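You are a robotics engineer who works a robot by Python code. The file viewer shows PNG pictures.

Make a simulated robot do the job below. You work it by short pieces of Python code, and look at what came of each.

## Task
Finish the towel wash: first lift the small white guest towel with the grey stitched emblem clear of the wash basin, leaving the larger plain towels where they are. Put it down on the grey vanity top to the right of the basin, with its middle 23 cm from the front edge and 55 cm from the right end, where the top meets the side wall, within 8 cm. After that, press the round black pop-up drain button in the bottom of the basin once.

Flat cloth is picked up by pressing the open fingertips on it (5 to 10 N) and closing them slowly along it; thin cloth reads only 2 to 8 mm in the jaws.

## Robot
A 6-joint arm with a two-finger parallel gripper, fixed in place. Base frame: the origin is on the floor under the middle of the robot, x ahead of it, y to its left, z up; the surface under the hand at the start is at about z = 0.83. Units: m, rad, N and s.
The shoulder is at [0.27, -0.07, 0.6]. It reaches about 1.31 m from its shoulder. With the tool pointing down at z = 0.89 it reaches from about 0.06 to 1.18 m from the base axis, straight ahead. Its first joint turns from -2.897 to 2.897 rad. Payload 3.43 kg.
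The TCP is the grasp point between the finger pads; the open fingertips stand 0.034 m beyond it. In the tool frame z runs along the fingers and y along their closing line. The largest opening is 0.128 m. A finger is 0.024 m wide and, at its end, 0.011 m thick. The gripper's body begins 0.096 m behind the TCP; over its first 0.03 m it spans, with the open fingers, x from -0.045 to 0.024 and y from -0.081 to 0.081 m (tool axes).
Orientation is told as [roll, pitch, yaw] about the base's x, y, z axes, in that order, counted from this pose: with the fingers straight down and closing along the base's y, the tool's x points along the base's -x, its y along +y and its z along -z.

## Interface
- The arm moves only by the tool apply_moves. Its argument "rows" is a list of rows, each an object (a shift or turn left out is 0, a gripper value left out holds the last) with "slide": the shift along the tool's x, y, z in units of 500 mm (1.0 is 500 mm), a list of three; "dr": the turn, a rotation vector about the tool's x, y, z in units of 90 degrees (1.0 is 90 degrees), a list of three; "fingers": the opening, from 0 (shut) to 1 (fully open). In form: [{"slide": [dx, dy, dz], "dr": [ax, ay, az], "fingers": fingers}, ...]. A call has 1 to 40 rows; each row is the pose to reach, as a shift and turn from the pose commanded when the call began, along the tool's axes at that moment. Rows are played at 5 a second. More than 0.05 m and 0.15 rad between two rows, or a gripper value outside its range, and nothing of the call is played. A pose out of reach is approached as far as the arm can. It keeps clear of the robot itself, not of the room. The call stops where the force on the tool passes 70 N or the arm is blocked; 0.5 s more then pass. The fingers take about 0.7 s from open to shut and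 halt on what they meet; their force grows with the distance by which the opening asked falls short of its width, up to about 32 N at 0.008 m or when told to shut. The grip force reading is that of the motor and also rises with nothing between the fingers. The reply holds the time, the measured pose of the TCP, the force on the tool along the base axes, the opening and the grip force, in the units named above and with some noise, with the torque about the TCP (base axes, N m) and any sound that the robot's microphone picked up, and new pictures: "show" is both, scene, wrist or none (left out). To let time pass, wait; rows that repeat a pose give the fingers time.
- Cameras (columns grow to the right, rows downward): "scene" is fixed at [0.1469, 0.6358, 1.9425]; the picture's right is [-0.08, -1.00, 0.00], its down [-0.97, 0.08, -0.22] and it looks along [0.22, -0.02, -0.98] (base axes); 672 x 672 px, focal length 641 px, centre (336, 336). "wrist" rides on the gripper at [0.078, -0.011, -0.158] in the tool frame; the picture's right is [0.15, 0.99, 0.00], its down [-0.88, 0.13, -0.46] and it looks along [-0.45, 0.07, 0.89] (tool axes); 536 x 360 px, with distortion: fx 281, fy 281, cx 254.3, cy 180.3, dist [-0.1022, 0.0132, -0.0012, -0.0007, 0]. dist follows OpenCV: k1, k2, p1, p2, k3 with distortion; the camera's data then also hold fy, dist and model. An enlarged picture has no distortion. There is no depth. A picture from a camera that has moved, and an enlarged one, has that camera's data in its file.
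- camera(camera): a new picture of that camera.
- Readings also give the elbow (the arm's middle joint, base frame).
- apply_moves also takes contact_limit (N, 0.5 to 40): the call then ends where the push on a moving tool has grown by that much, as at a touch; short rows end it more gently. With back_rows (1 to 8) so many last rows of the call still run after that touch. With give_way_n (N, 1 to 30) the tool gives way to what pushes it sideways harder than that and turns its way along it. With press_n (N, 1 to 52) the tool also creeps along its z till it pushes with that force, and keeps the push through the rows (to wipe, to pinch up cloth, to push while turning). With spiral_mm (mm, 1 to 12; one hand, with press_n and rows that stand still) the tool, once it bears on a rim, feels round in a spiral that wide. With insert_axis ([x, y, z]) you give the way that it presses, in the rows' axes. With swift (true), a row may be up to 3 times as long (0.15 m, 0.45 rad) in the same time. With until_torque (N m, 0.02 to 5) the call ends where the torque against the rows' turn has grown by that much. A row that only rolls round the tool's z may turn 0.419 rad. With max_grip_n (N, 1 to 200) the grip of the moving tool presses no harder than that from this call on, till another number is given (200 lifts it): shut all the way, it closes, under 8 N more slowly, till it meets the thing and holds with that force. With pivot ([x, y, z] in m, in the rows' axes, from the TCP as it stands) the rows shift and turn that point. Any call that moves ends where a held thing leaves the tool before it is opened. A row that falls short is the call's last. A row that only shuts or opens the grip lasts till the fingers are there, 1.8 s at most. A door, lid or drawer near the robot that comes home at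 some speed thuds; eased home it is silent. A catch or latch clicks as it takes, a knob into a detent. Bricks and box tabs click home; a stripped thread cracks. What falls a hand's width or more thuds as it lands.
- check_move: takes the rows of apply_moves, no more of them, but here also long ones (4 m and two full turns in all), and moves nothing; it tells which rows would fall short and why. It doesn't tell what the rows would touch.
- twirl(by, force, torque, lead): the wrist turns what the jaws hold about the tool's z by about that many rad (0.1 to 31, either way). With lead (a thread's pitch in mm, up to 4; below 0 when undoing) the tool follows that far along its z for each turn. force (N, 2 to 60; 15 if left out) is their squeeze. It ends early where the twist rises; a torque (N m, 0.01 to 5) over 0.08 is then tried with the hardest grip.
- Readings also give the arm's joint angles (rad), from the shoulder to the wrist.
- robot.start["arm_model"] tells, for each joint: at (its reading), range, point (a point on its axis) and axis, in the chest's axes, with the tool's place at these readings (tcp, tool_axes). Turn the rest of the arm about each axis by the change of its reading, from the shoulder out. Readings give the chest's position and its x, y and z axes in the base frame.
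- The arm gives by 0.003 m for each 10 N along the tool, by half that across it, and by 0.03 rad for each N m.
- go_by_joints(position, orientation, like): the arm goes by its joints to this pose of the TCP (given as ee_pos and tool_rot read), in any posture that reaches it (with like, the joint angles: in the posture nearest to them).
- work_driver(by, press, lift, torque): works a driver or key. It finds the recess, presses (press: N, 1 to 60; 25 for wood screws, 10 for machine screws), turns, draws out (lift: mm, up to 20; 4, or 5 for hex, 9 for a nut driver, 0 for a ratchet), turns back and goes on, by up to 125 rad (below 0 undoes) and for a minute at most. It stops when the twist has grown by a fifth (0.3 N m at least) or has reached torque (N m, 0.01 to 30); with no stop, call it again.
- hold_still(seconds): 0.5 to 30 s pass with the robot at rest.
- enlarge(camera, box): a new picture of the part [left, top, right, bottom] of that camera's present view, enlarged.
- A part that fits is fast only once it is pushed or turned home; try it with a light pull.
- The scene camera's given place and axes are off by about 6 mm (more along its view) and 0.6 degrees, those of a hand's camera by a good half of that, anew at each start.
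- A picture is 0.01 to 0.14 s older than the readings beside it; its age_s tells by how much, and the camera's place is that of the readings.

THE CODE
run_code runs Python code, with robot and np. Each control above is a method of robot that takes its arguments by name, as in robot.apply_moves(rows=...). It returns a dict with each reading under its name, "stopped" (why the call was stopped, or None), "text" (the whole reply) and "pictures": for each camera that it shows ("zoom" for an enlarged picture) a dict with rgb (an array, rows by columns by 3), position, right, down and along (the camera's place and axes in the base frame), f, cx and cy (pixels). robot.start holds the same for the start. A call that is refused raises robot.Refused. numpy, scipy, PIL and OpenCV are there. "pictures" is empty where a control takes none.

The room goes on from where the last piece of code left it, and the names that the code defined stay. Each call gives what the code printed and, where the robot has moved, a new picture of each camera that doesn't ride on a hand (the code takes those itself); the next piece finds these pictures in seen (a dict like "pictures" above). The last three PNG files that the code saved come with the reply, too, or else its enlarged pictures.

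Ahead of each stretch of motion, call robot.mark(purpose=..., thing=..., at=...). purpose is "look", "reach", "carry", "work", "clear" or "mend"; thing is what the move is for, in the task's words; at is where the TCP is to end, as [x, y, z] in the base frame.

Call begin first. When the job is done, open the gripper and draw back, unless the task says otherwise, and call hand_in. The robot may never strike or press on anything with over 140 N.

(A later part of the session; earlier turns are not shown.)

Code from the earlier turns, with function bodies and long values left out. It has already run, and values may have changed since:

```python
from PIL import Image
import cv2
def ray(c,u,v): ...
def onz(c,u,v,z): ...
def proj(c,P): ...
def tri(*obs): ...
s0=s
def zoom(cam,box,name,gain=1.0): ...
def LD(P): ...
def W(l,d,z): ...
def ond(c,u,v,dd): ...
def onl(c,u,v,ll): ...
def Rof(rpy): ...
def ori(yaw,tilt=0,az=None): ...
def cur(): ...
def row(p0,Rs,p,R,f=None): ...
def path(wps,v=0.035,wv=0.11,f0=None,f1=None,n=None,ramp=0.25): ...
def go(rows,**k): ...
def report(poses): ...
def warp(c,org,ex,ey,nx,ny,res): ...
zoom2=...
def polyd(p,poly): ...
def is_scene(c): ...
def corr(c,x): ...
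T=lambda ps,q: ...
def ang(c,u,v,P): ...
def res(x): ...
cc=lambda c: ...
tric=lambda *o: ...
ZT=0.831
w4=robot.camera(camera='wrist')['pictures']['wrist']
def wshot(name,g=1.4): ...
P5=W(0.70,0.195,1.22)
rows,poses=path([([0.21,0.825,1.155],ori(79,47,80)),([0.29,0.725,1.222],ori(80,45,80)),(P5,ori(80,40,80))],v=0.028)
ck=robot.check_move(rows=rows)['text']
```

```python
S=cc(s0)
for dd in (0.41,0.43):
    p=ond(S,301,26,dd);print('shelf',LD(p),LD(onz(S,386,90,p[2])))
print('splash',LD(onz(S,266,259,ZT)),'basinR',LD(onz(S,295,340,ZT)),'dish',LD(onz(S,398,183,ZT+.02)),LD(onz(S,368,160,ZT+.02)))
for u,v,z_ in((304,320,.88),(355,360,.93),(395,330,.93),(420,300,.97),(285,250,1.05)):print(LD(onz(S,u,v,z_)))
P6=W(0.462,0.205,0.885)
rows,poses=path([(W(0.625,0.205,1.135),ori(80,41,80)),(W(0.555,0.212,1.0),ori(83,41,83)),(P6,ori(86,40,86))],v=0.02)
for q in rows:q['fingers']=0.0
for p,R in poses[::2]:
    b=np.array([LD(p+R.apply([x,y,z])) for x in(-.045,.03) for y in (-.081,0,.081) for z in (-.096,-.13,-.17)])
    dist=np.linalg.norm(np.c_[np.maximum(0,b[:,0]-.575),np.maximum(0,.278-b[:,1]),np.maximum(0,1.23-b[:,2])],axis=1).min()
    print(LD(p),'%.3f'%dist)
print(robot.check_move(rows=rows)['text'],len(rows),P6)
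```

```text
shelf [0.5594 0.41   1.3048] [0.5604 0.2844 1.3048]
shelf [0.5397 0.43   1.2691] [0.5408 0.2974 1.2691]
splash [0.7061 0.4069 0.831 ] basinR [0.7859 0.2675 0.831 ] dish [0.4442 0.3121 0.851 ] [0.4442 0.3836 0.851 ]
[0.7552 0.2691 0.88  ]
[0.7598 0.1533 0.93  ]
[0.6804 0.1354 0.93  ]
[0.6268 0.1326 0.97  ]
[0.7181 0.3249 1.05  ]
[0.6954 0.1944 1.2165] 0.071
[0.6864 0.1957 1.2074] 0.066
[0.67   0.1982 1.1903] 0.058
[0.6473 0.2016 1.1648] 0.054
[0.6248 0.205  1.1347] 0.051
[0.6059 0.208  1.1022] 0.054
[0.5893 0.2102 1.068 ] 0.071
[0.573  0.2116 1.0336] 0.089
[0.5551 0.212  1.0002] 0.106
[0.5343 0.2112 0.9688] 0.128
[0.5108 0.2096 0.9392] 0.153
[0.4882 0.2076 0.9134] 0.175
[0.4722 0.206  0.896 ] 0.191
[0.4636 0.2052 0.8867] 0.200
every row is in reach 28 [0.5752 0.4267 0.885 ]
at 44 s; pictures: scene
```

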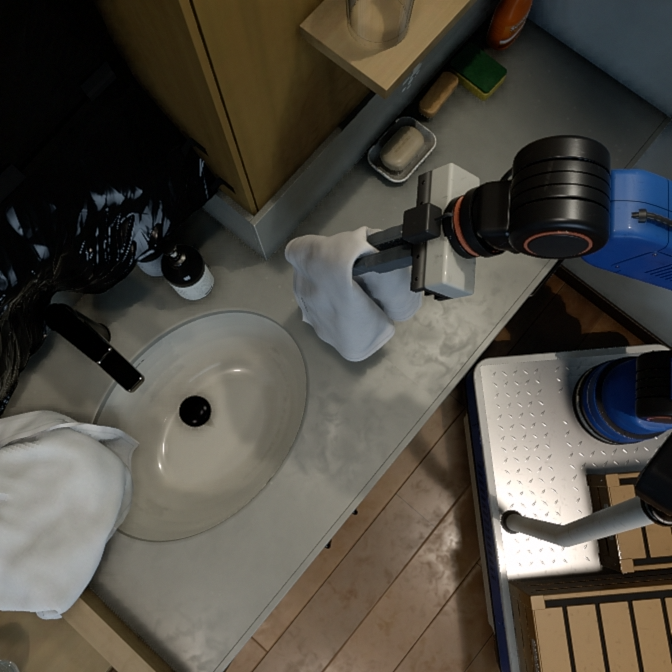

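```python
robot.mark(purpose='carry',thing='small white guest towel',at=P6.tolist())
r=go(rows)
w7=wshot('w7.png')
def overlay(name,box=[270,130,510,370]):
    z=robot.enlarge(camera='scene',box=box)['pictures']['zoom'];Z=cc(z)
    im=np.clip(z['rgb']*1.4,0,255).astype(np.uint8).copy()
    pts=np.array([proj(Z,W(.55+.08*np.cos(t),.23+.08*np.sin(t),ZT+.02)) for t in np.linspace(0,6.283,40)]).astype(np.int32)
    cv2.polylines(im,[pts],True,(255,0,0),1);cv2.circle(im,tuple(int(k) for k in proj(Z,W(.55,.23,ZT+.02))),3,(255,0,0),-1)
    Image.fromarray(im).save(name);return z
z11=overlay('z11.png')
```

```text
time_s: 50.7
ee_pos: [0.5745, 0.4263, 0.8863]
tool_rot: [0.002, -0.694, 1.492]
ft_force: [-1.0, -1.1, 0.2]
ft_torque: [0.02, -0.01, -0.02]
gripper_width: 0.0077
gripper_force: 4.8
joint angles: [-0.857, -0.143, 0.0, 1.993, 0.567, 0.785, -0.939]
elbow: [0.2445, -0.099, 1.1703]
joints allow a turn about the tool's z of: [3.84, -1.92]
chest position: [0.2705, -0.0009, 0.5987]
chest axes: [[1.0, 0.0, -0.0013], [0.0, 1.0, 0.0001], [0.0013, -0.0001, 1.0]]
at 51 s; pictures: scene, w7.png, z11.png
```

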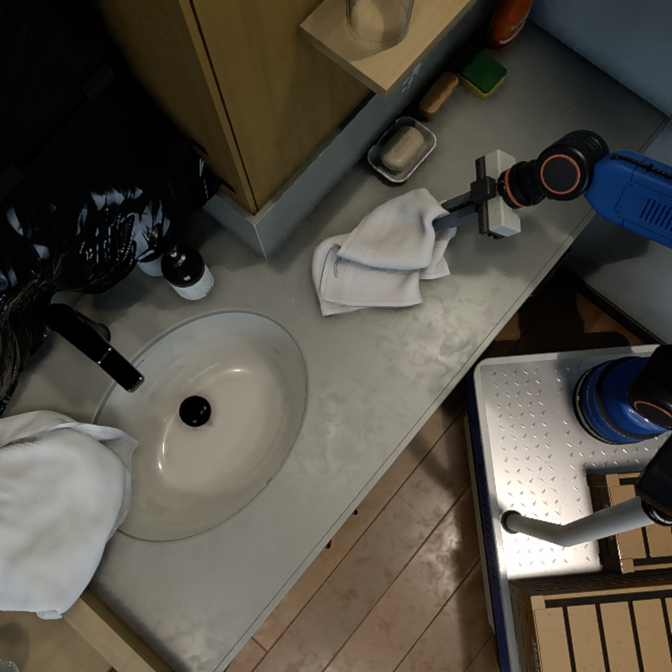

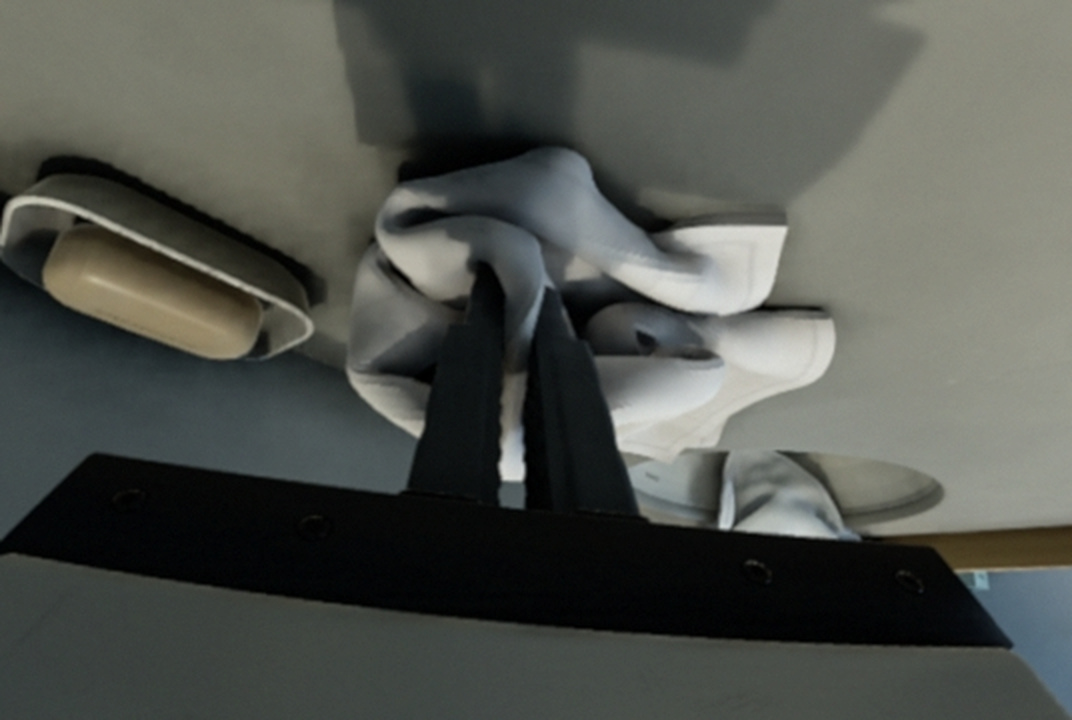

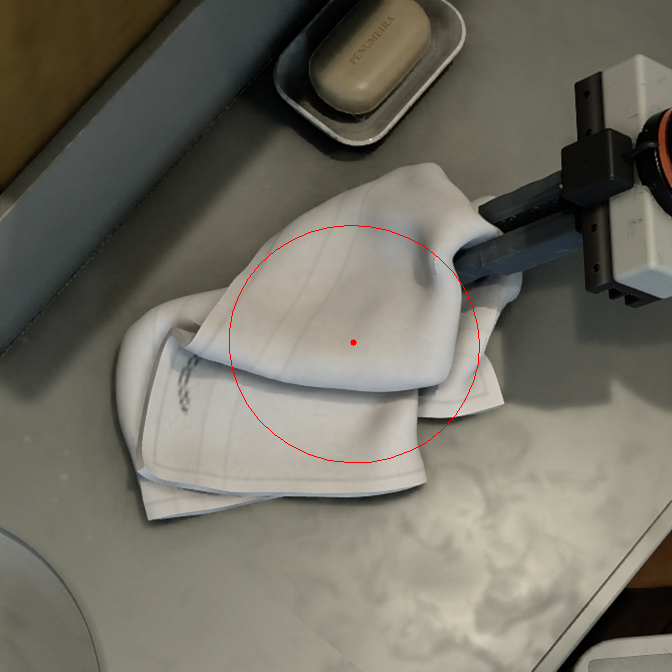

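```python
p,R=cur()
P7=p-0.075*R.apply([0,0,1])+np.array([0,0,0.015])
robot.mark(purpose='clear',thing='small white guest towel',at=P7.tolist())
rows,poses=path([(P7,R)],v=0.018,f0=0.3,f1=0.3)
rows=[{'fingers':0.15},{'fingers':0.3}]+rows
r=go(rows)
w8=wshot('w8.png')
z12=overlay('z12.png')
zb0=zoom('scene',[140,355,252,467],'zb0.png',1.6)
```

```text
time_s: 58.1
ee_pos: [0.5715, 0.3773, 0.9588]
tool_rot: [0.003, -0.695, 1.501]
ft_force: [0.3, 0.0, -0.5]
ft_torque: [0.01, 0.01, 0.0]
gripper_width: 0.0387
gripper_force: 0.1
joint angles: [-0.782, -0.22, 0.0, 1.913, 0.541, 0.963, -0.923]
elbow: [0.2115, -0.1255, 1.1665]
joints allow a turn about the tool's z of: [3.84, -2.094]
chest position: [0.2704, -0.001, 0.5988]
chest axes: [[1.0, 0.0, -0.0012], [0.0, 1.0, 0.0003], [0.0012, -0.0003, 1.0]]
at 58 s; pictures: scene, w8.png, z12.png, zb0.png
```

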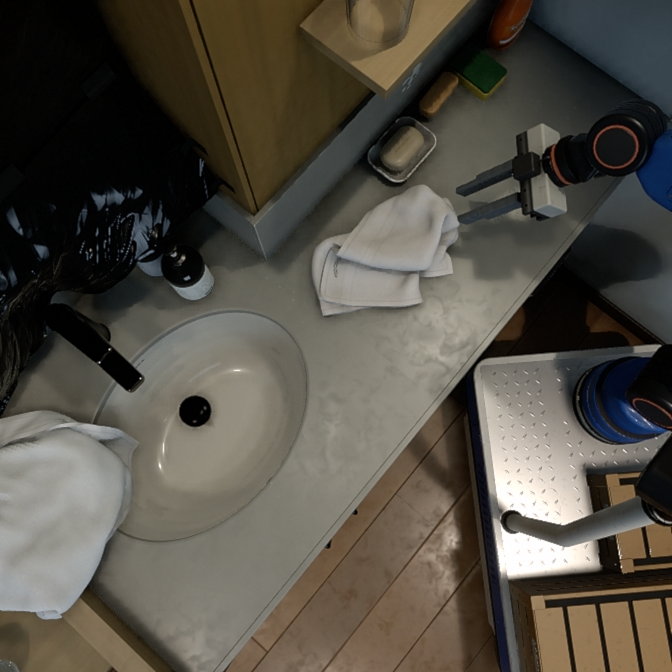

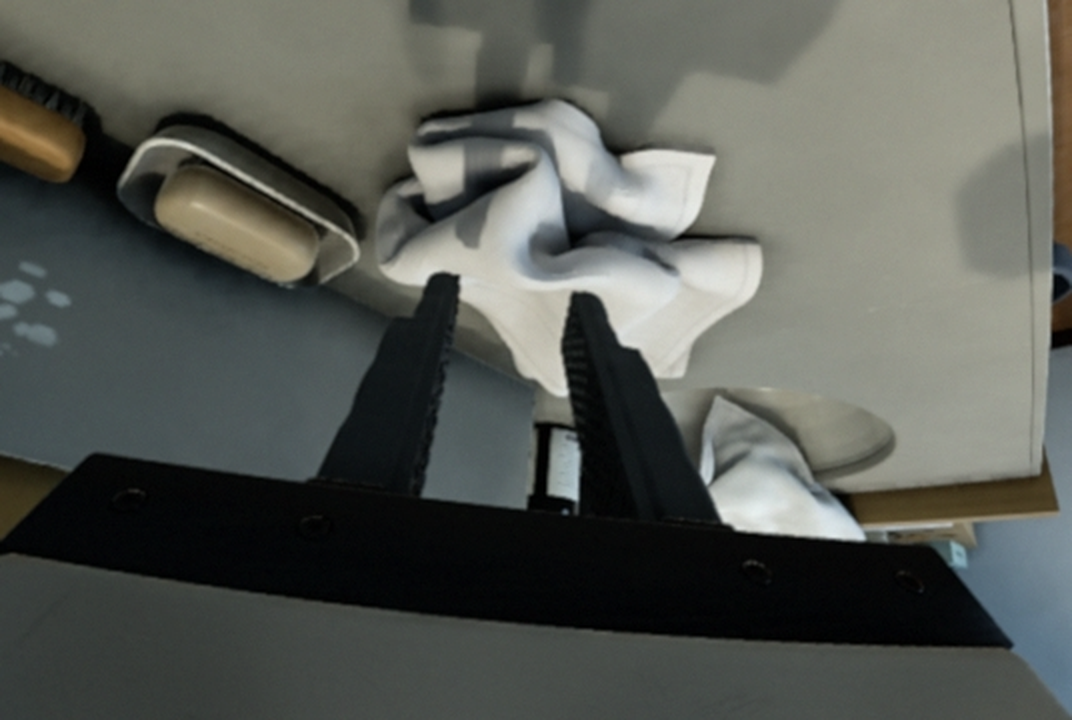

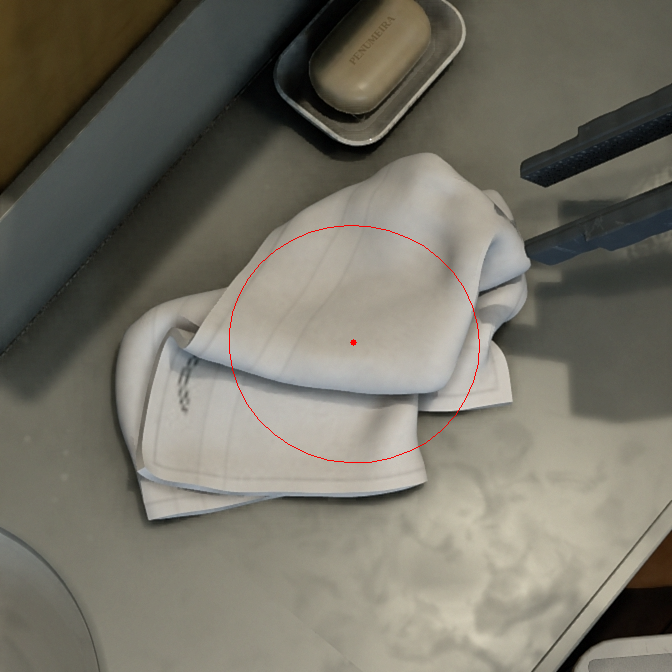

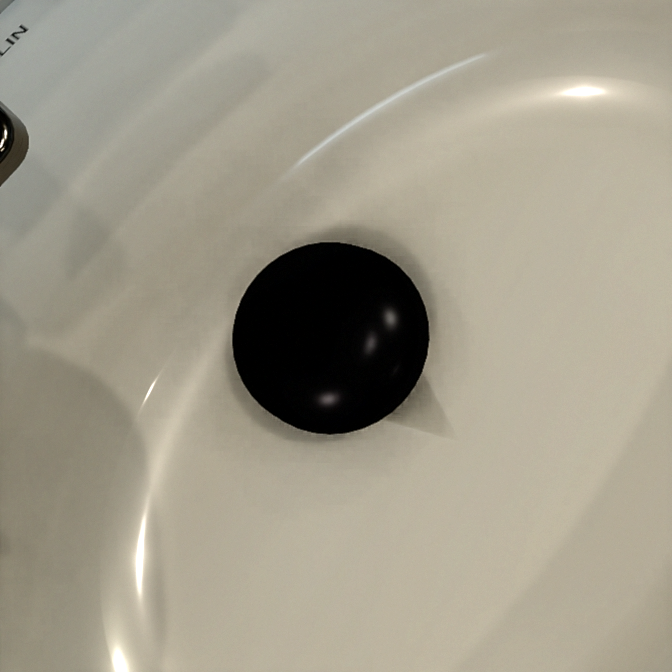

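```python
B=np.array([0.2987,0.92,0.66])
print('spout near corner',onz(S,145,378,0.954),onz(S,131,391,0.954))
Rb=ori(88,22,88)
tipoff=Rb.apply([0.008,0,0.034])
P8=B+np.array([0,0,0.04])-tipoff
rows,poses=path([([0.455,0.545,0.99],ori(87,34,87)),([0.335,0.74,0.945],ori(88,26,88)),([0.302,0.862,0.825],Rb),(P8,Rb)],v=0.036)
for i,q in enumerate(rows): q['fingers']=max(0.0,0.3-0.04*(i+1))
sp=np.array([0.312,0.925,0.95])
for p,R in poses[::2]:
    print(p,'cam',LD(p+R.apply([.078,-.011,-.158])),'spout d %.3f %.3f'%(np.linalg.norm(p+R.apply([-.045,0,-.11])-sp),np.linalg.norm(p+R.apply([0,0,-.251])-sp)-.05))
ck=robot.check_move(rows=rows)['text'];print(ck,len(rows))
if 'every row' in ck:
    robot.mark(purpose='reach',thing='round black pop-up drain button',at=P8.tolist())
    r=go(rows)
    w9=wshot('w9.png')
    w9z=zoom2([185,55,335,155],'w9z.png',2.0)
```

```text
spout near corner [0.3217 0.9295 0.954 ] [0.303  0.9516 0.954 ]
[0.5691 0.3808 0.9597] cam [0.3201 0.0538 1.0314] spout d 0.645 0.723
[0.5558 0.3999 0.9646] cam [0.3433 0.0588 1.038 ] spout d 0.623 0.702
[0.5311 0.4355 0.9732] cam [0.3866 0.0681 1.0499] spout d 0.581 0.662
[0.4953 0.4871 0.9835] cam [0.4496 0.0818 1.0651] spout d 0.522 0.605
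[0.4558 0.5438 0.9899] cam [0.519  0.0972 1.0772] spout d 0.457 0.543
[0.4158 0.6019 0.9892] cam [0.5901 0.1134 1.0825] spout d 0.390 0.480
[0.3779 0.6601 0.9791] cam [0.6601 0.1317 1.0786] spout d 0.323 0.414
[0.3458 0.7171 0.9576] cam [0.7256 0.1532 1.0631] spout d 0.254 0.347
[0.3227 0.7715 0.923 ] cam [0.7829 0.1787 1.0339] spout d 0.184 0.278
[0.3088 0.8212 0.8766] cam [0.8302 0.2067 0.9916] spout d 0.115 0.206
[0.3018 0.8638 0.8224] cam [0.8666 0.2334 0.9397] spout d 0.062 0.138
[0.2994 0.8921 0.776 ] cam [0.8884 0.252  0.8937] spout d 0.065 0.090
[0.2987 0.9083 0.7464] cam [0.9002 0.2629 0.8638] spout d 0.087 0.065
[0.2985 0.9147 0.7345] cam [0.9047 0.2672 0.8518] spout d 0.098 0.057
every row is in reach 27
time_s: 64.7
ee_pos: [0.3001, 0.9139, 0.7347]
tool_rot: [-0.002, -0.381, 1.532]
ft_force: [0.2, 0.4, 0.1]
ft_torque: [-0.02, -0.03, -0.03]
gripper_width: 0.0001
gripper_force: 22.1
joint angles: [-1.543, 0.698, 0.0, 1.045, -0.005, 1.018, 0.01]
elbow: [0.2833, 0.3314, 1.0104]
joints allow a turn about the tool's z of: [2.967, -2.967]
chest position: [0.2708, 0.0017, 0.5991]
chest axes: [[1.0, 0.0, -0.0011], [0.0, 1.0, -0.0022], [0.0011, 0.0022, 1.0]]
at 65 s; pictures: scene, w9.png, w9z.png
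```

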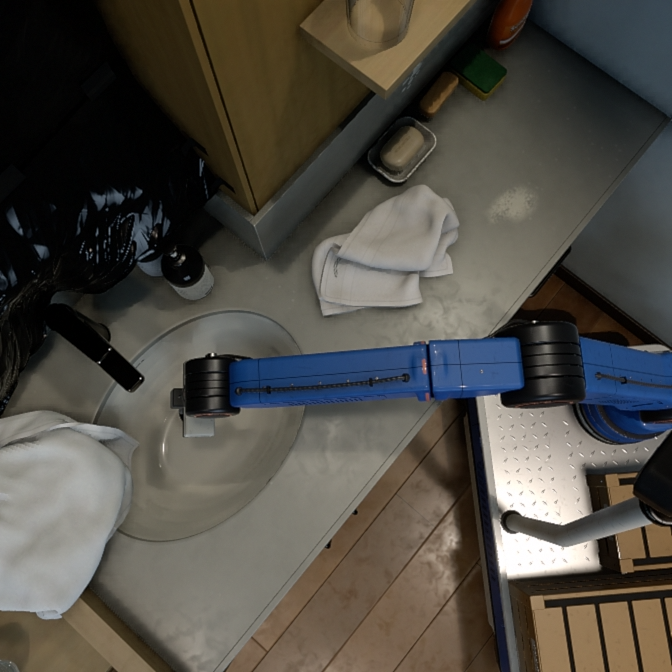

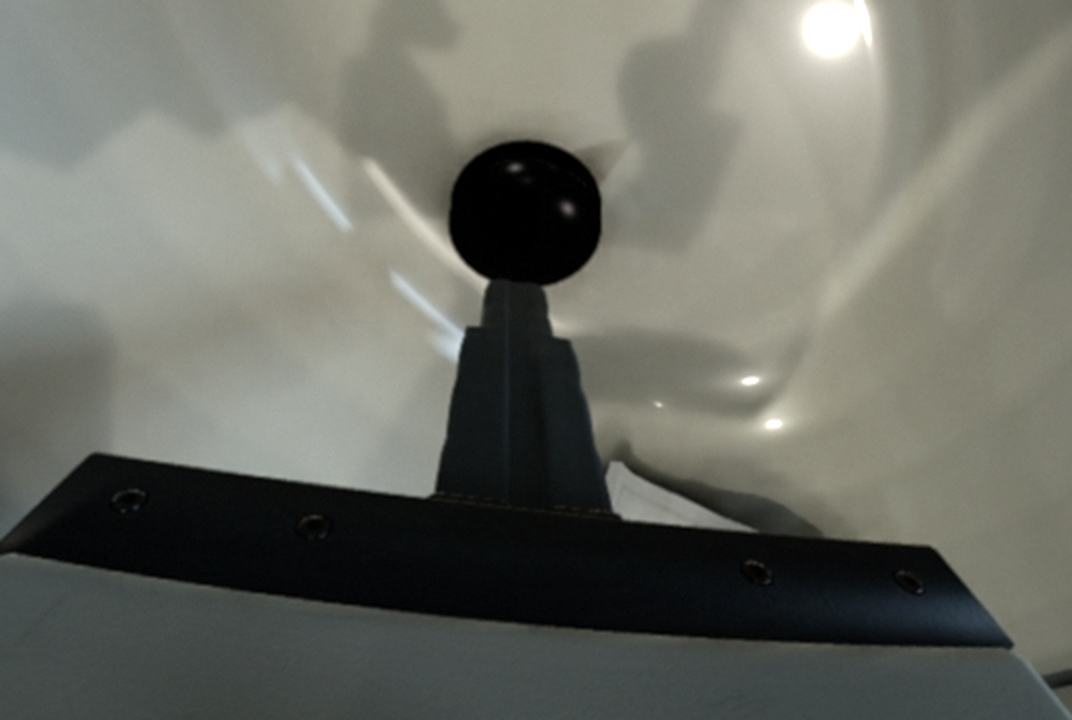

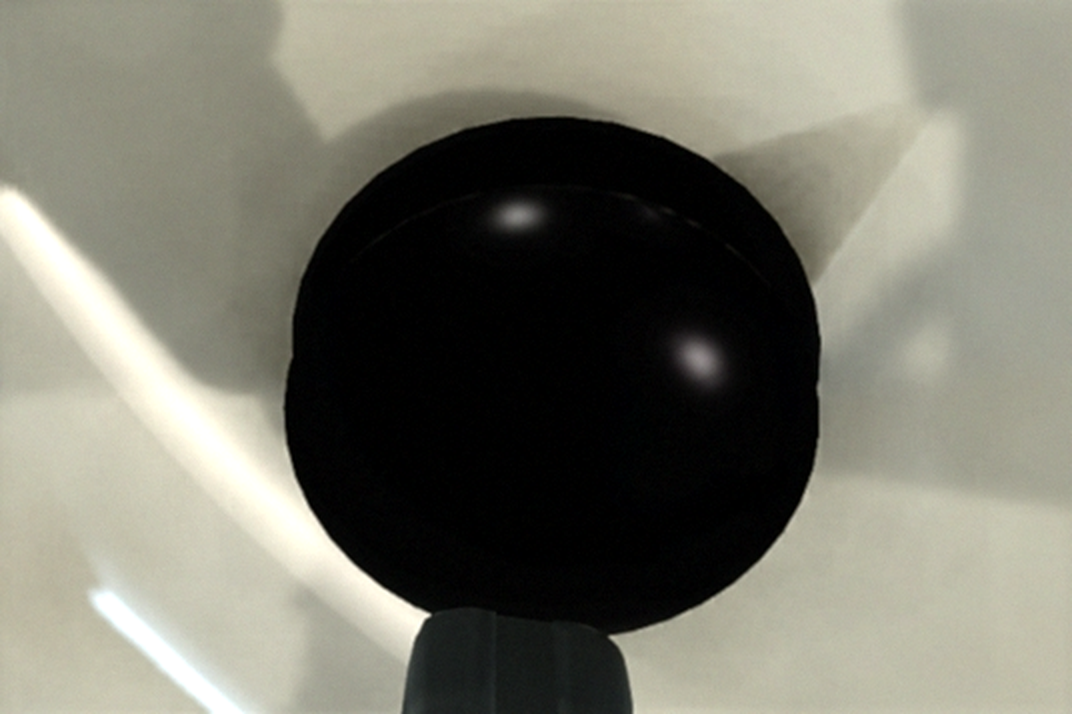

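```python
Bc,e=tric((w9z,552/2,410/2),(zb0,328,338));print(Bc,e)
print('flange',tric((w9z,557/2,340/2),(zb0,333,338)))
p,R=cur();print('tip edge',p+R.apply([.011,0,.034]),'tip mid',p+R.apply([0,0,.034]))
```

```text
[0.2985 0.9201 0.6563] [0.0007195664448494827, 0.0007195664448495597]
flange (array([0.2993, 0.9218, 0.6394]), [0.0003436914974630315, 0.00034369149746303395])
tip edge [0.3003 0.9163 0.699 ] tip mid [0.3007 0.9265 0.7031]
at 65 s; pictures: none, as the robot has not moved
```

```python
p,R=cur()
ds=list(np.arange(0.005,0.031,0.005))+list(np.arange(0.033,0.0625,0.002))
rows=[row(p,R,p+np.array([-0.0015*min(1,d/.025),0.002*min(1,d/.025),-d]),R) for d in ds]
robot.mark(purpose='work',thing='round black pop-up drain button',at=[0.2986,0.916,0.685])
r=go(rows,contact_limit=20)
print(r['stopped'])
p,R=cur();print('tip edge',p+R.apply([.011,0,.034]))
w10z=zoom2([185,85,335,185],'w10z.png',2.0)
```

```text
time_s: 68.5
ee_pos: [0.2993, 0.9175, 0.697]
tool_rot: [0.005, -0.391, 1.534]
ft_force: [-0.7, 0.8, 6.6]
ft_torque: [0.05, 0.05, -0.01]
gripper_width: 0.0001
gripper_force: 22.1
joint angles: [-1.543, 0.709, 0.0, 1.105, -0.002, 0.935, 0.01]
elbow: [0.2811, 0.3351, 1.0044]
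joints allow a turn about the tool's z of: [2.967, -2.967]
chest position: [0.2707, 0.0016, 0.5991]
chest axes: [[1.0, 0.0, -0.001], [0.0, 1.0, -0.0019], [0.001, 0.0019, 1.0]]
heard: click
stopped in row 17: the force on the tool changed by as much as was asked; the commanded pose now lies on the row's line, as far along as the tool got
stopped in row 17: the force on the tool changed by as much as was asked; the commanded pose now lies on the row's line, as far along as the tool got
tip edge [0.2992 0.9203 0.6614]
at 68 s; pictures: scene, w10z.png
```

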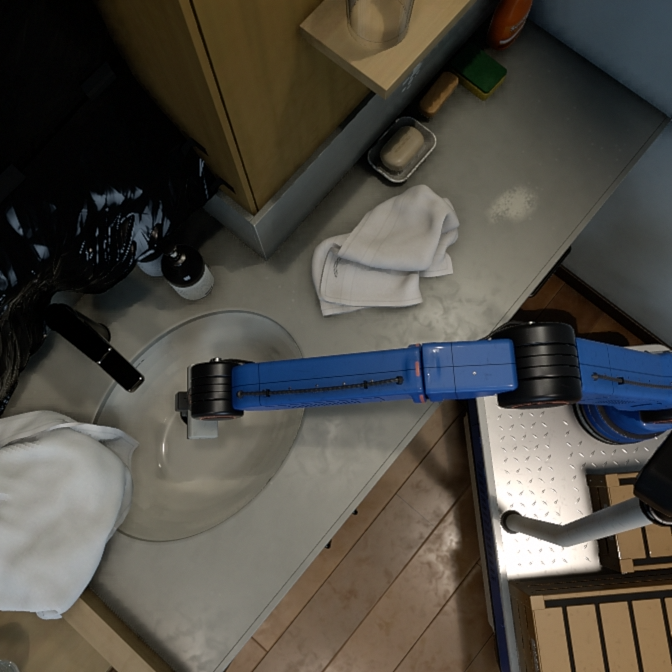

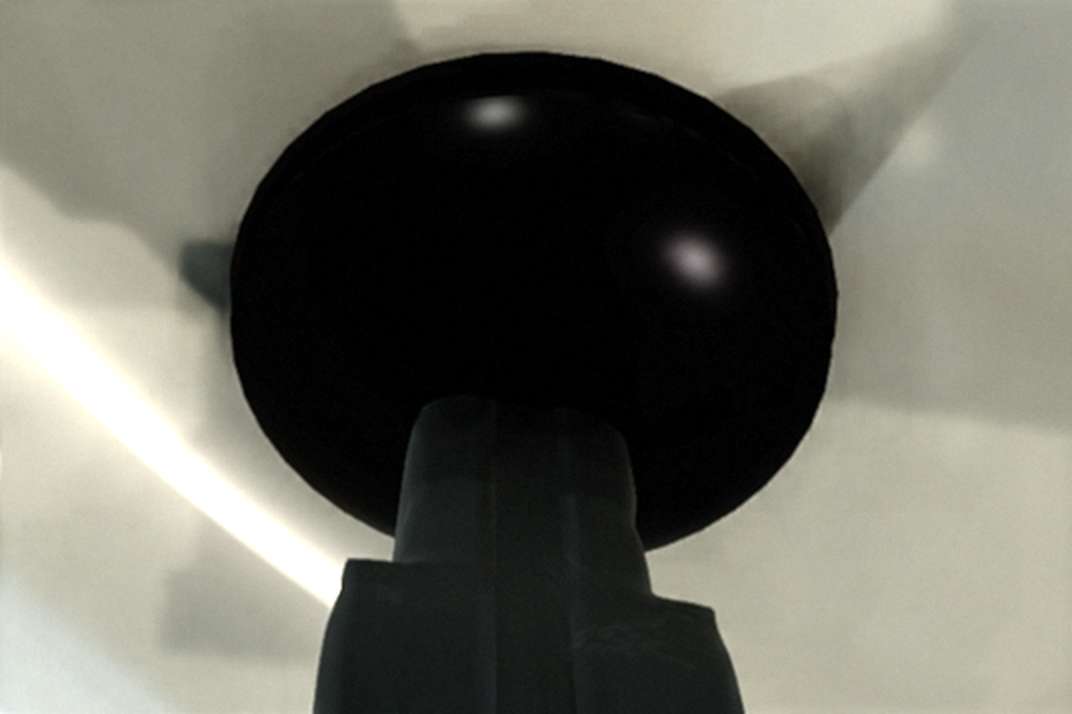

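```python
p,R=cur()
PE=np.array([0.30,0.72,1.03])
rows,poses=path([(p+np.array([0,-0.006,0.04]),Rb),([0.30,0.855,0.83],Rb),(PE,ori(88,18,88))],v=0.033)
for q,(pp,_) in zip(rows,poses): q['fingers']=float(np.clip((pp[2]-0.85)/0.16,0,1))
ck=robot.check_move(rows=rows)['text'];print(ck,len(rows))
if 'every row' in ck:
    robot.mark(purpose='clear',thing='round black pop-up drain button',at=PE.tolist())
    r=go(rows)
    z13=overlay('z13.png')
    z14=zoom('scene',[0,380,260,640],'z14.png',1.3)
    w11=wshot('w11.png')
    poly=np.array([(148,519),(117,390),(125,325),(225,288),(280,225),(425,152),(525,240),(515,320),(512,403),(420,412),(426,482)],np.float32)
    Q=np.array([LD(onz(cc(z12),u,v,ZT+.015))[:2] for u,v in poly],np.float32);m=cv2.moments(Q);print('towel middle (from right end, from front)',m['m10']/m['m00'],m['m01']/m['m00'])
    print('change since release',np.abs(z13['rgb'][150:450,110:500].astype(float)-z12['rgb'][150:450,110:500]).mean())
```

```text
every row is in reach 16
time_s: 72.1
ee_pos: [0.2959, 0.7227, 1.0269]
tool_rot: [-0.009, -0.304, 1.534]
ft_force: [-0.4, 1.2, 0.3]
ft_torque: [-0.05, 0.0, -0.03]
gripper_width: 0.1278
gripper_force: 0.1
joint angles: [-1.543, 0.377, 0.0, 0.967, -0.012, 1.494, 0.007]
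elbow: [0.2771, 0.1819, 1.1166]
joints allow a turn about the tool's z of: [2.967, -2.967]
chest position: [0.2708, 0.0013, 0.5991]
chest axes: [[1.0, 0.0, -0.0011], [0.0, 1.0, -0.0015], [0.0011, 0.0015, 1.0]]
towel middle (from right end, from front) 0.5611986633779998 0.24157987880379383
change since release 2.6176210826210826
at 72 s; pictures: scene, z13.png, z14.png, w11.png
```

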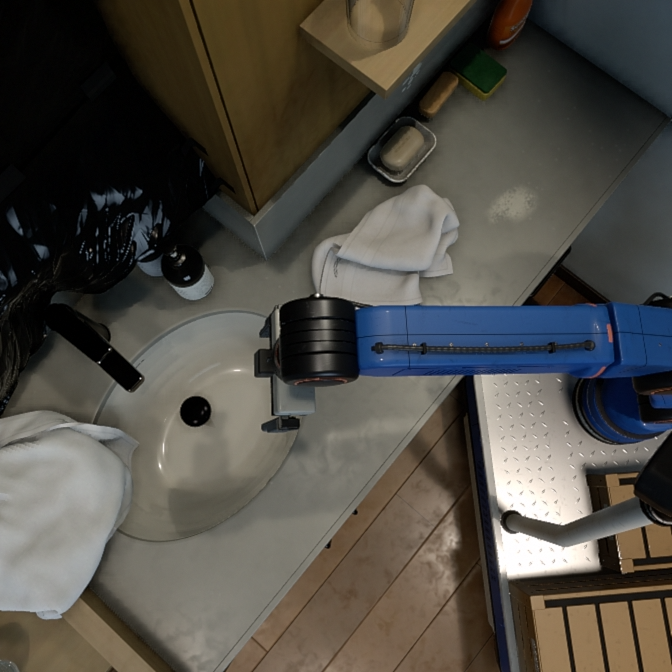

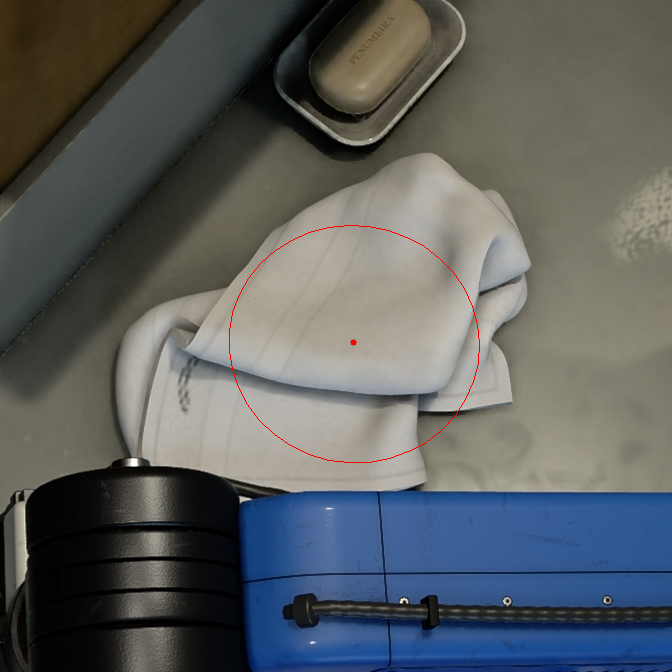

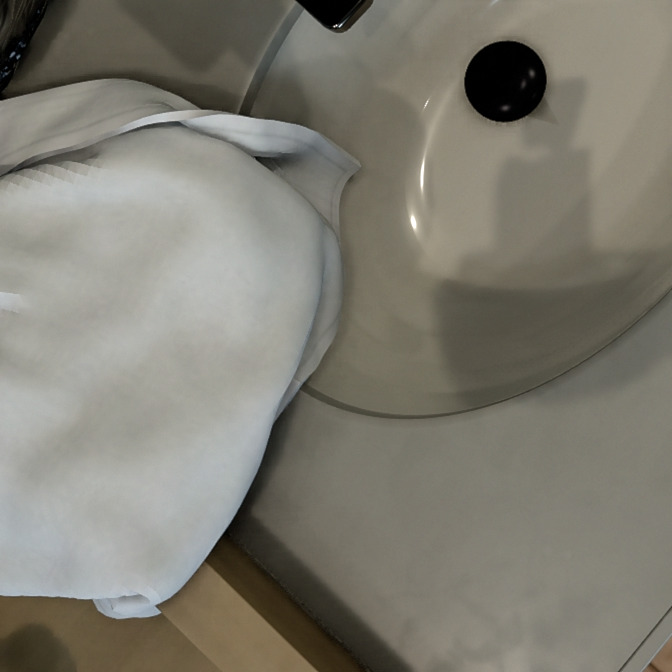

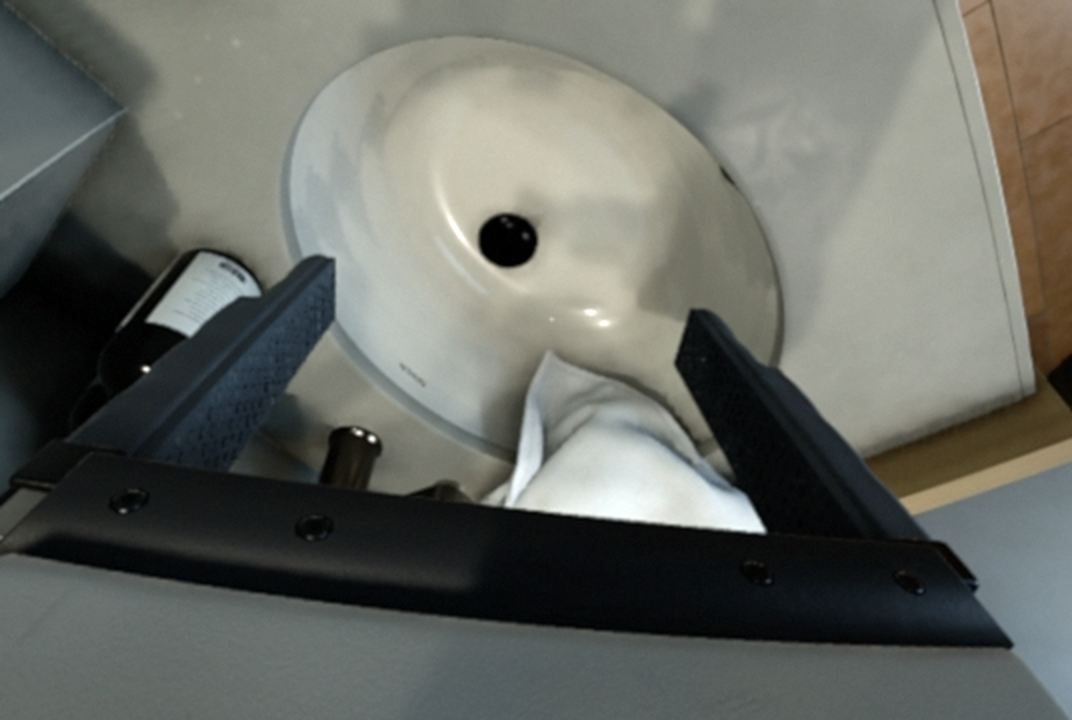

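```python
zb1=zoom('scene',[140,355,252,467],'zb1.png',1.6)
for z_ in (zb0,zb1):
    m=z_['rgb'][200:480,190:480].max(axis=2)<25;ys,xs=np.nonzero(m);print(xs.min()+190,xs.max()+190,ys.min()+200,ys.max()+200)
print('px per mm of height',(proj(cc(zb0),[.2985,.953,.655])-proj(cc(zb0),[.2985,.953,.656])))
```

```text
233 428 243 433
238 428 244 433
px per mm of height [0.7481 0.2863]
at 72 s; pictures: zb1.png
```

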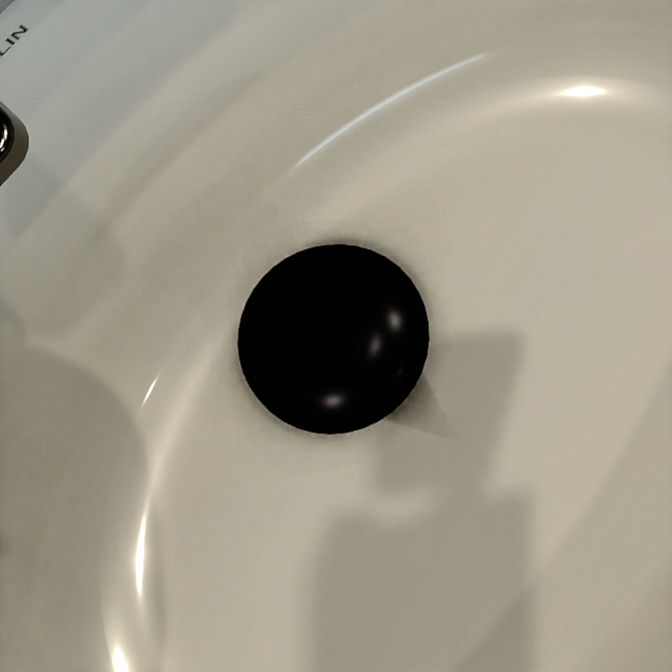

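Request:
hand_in()

```text
Handed in.
```

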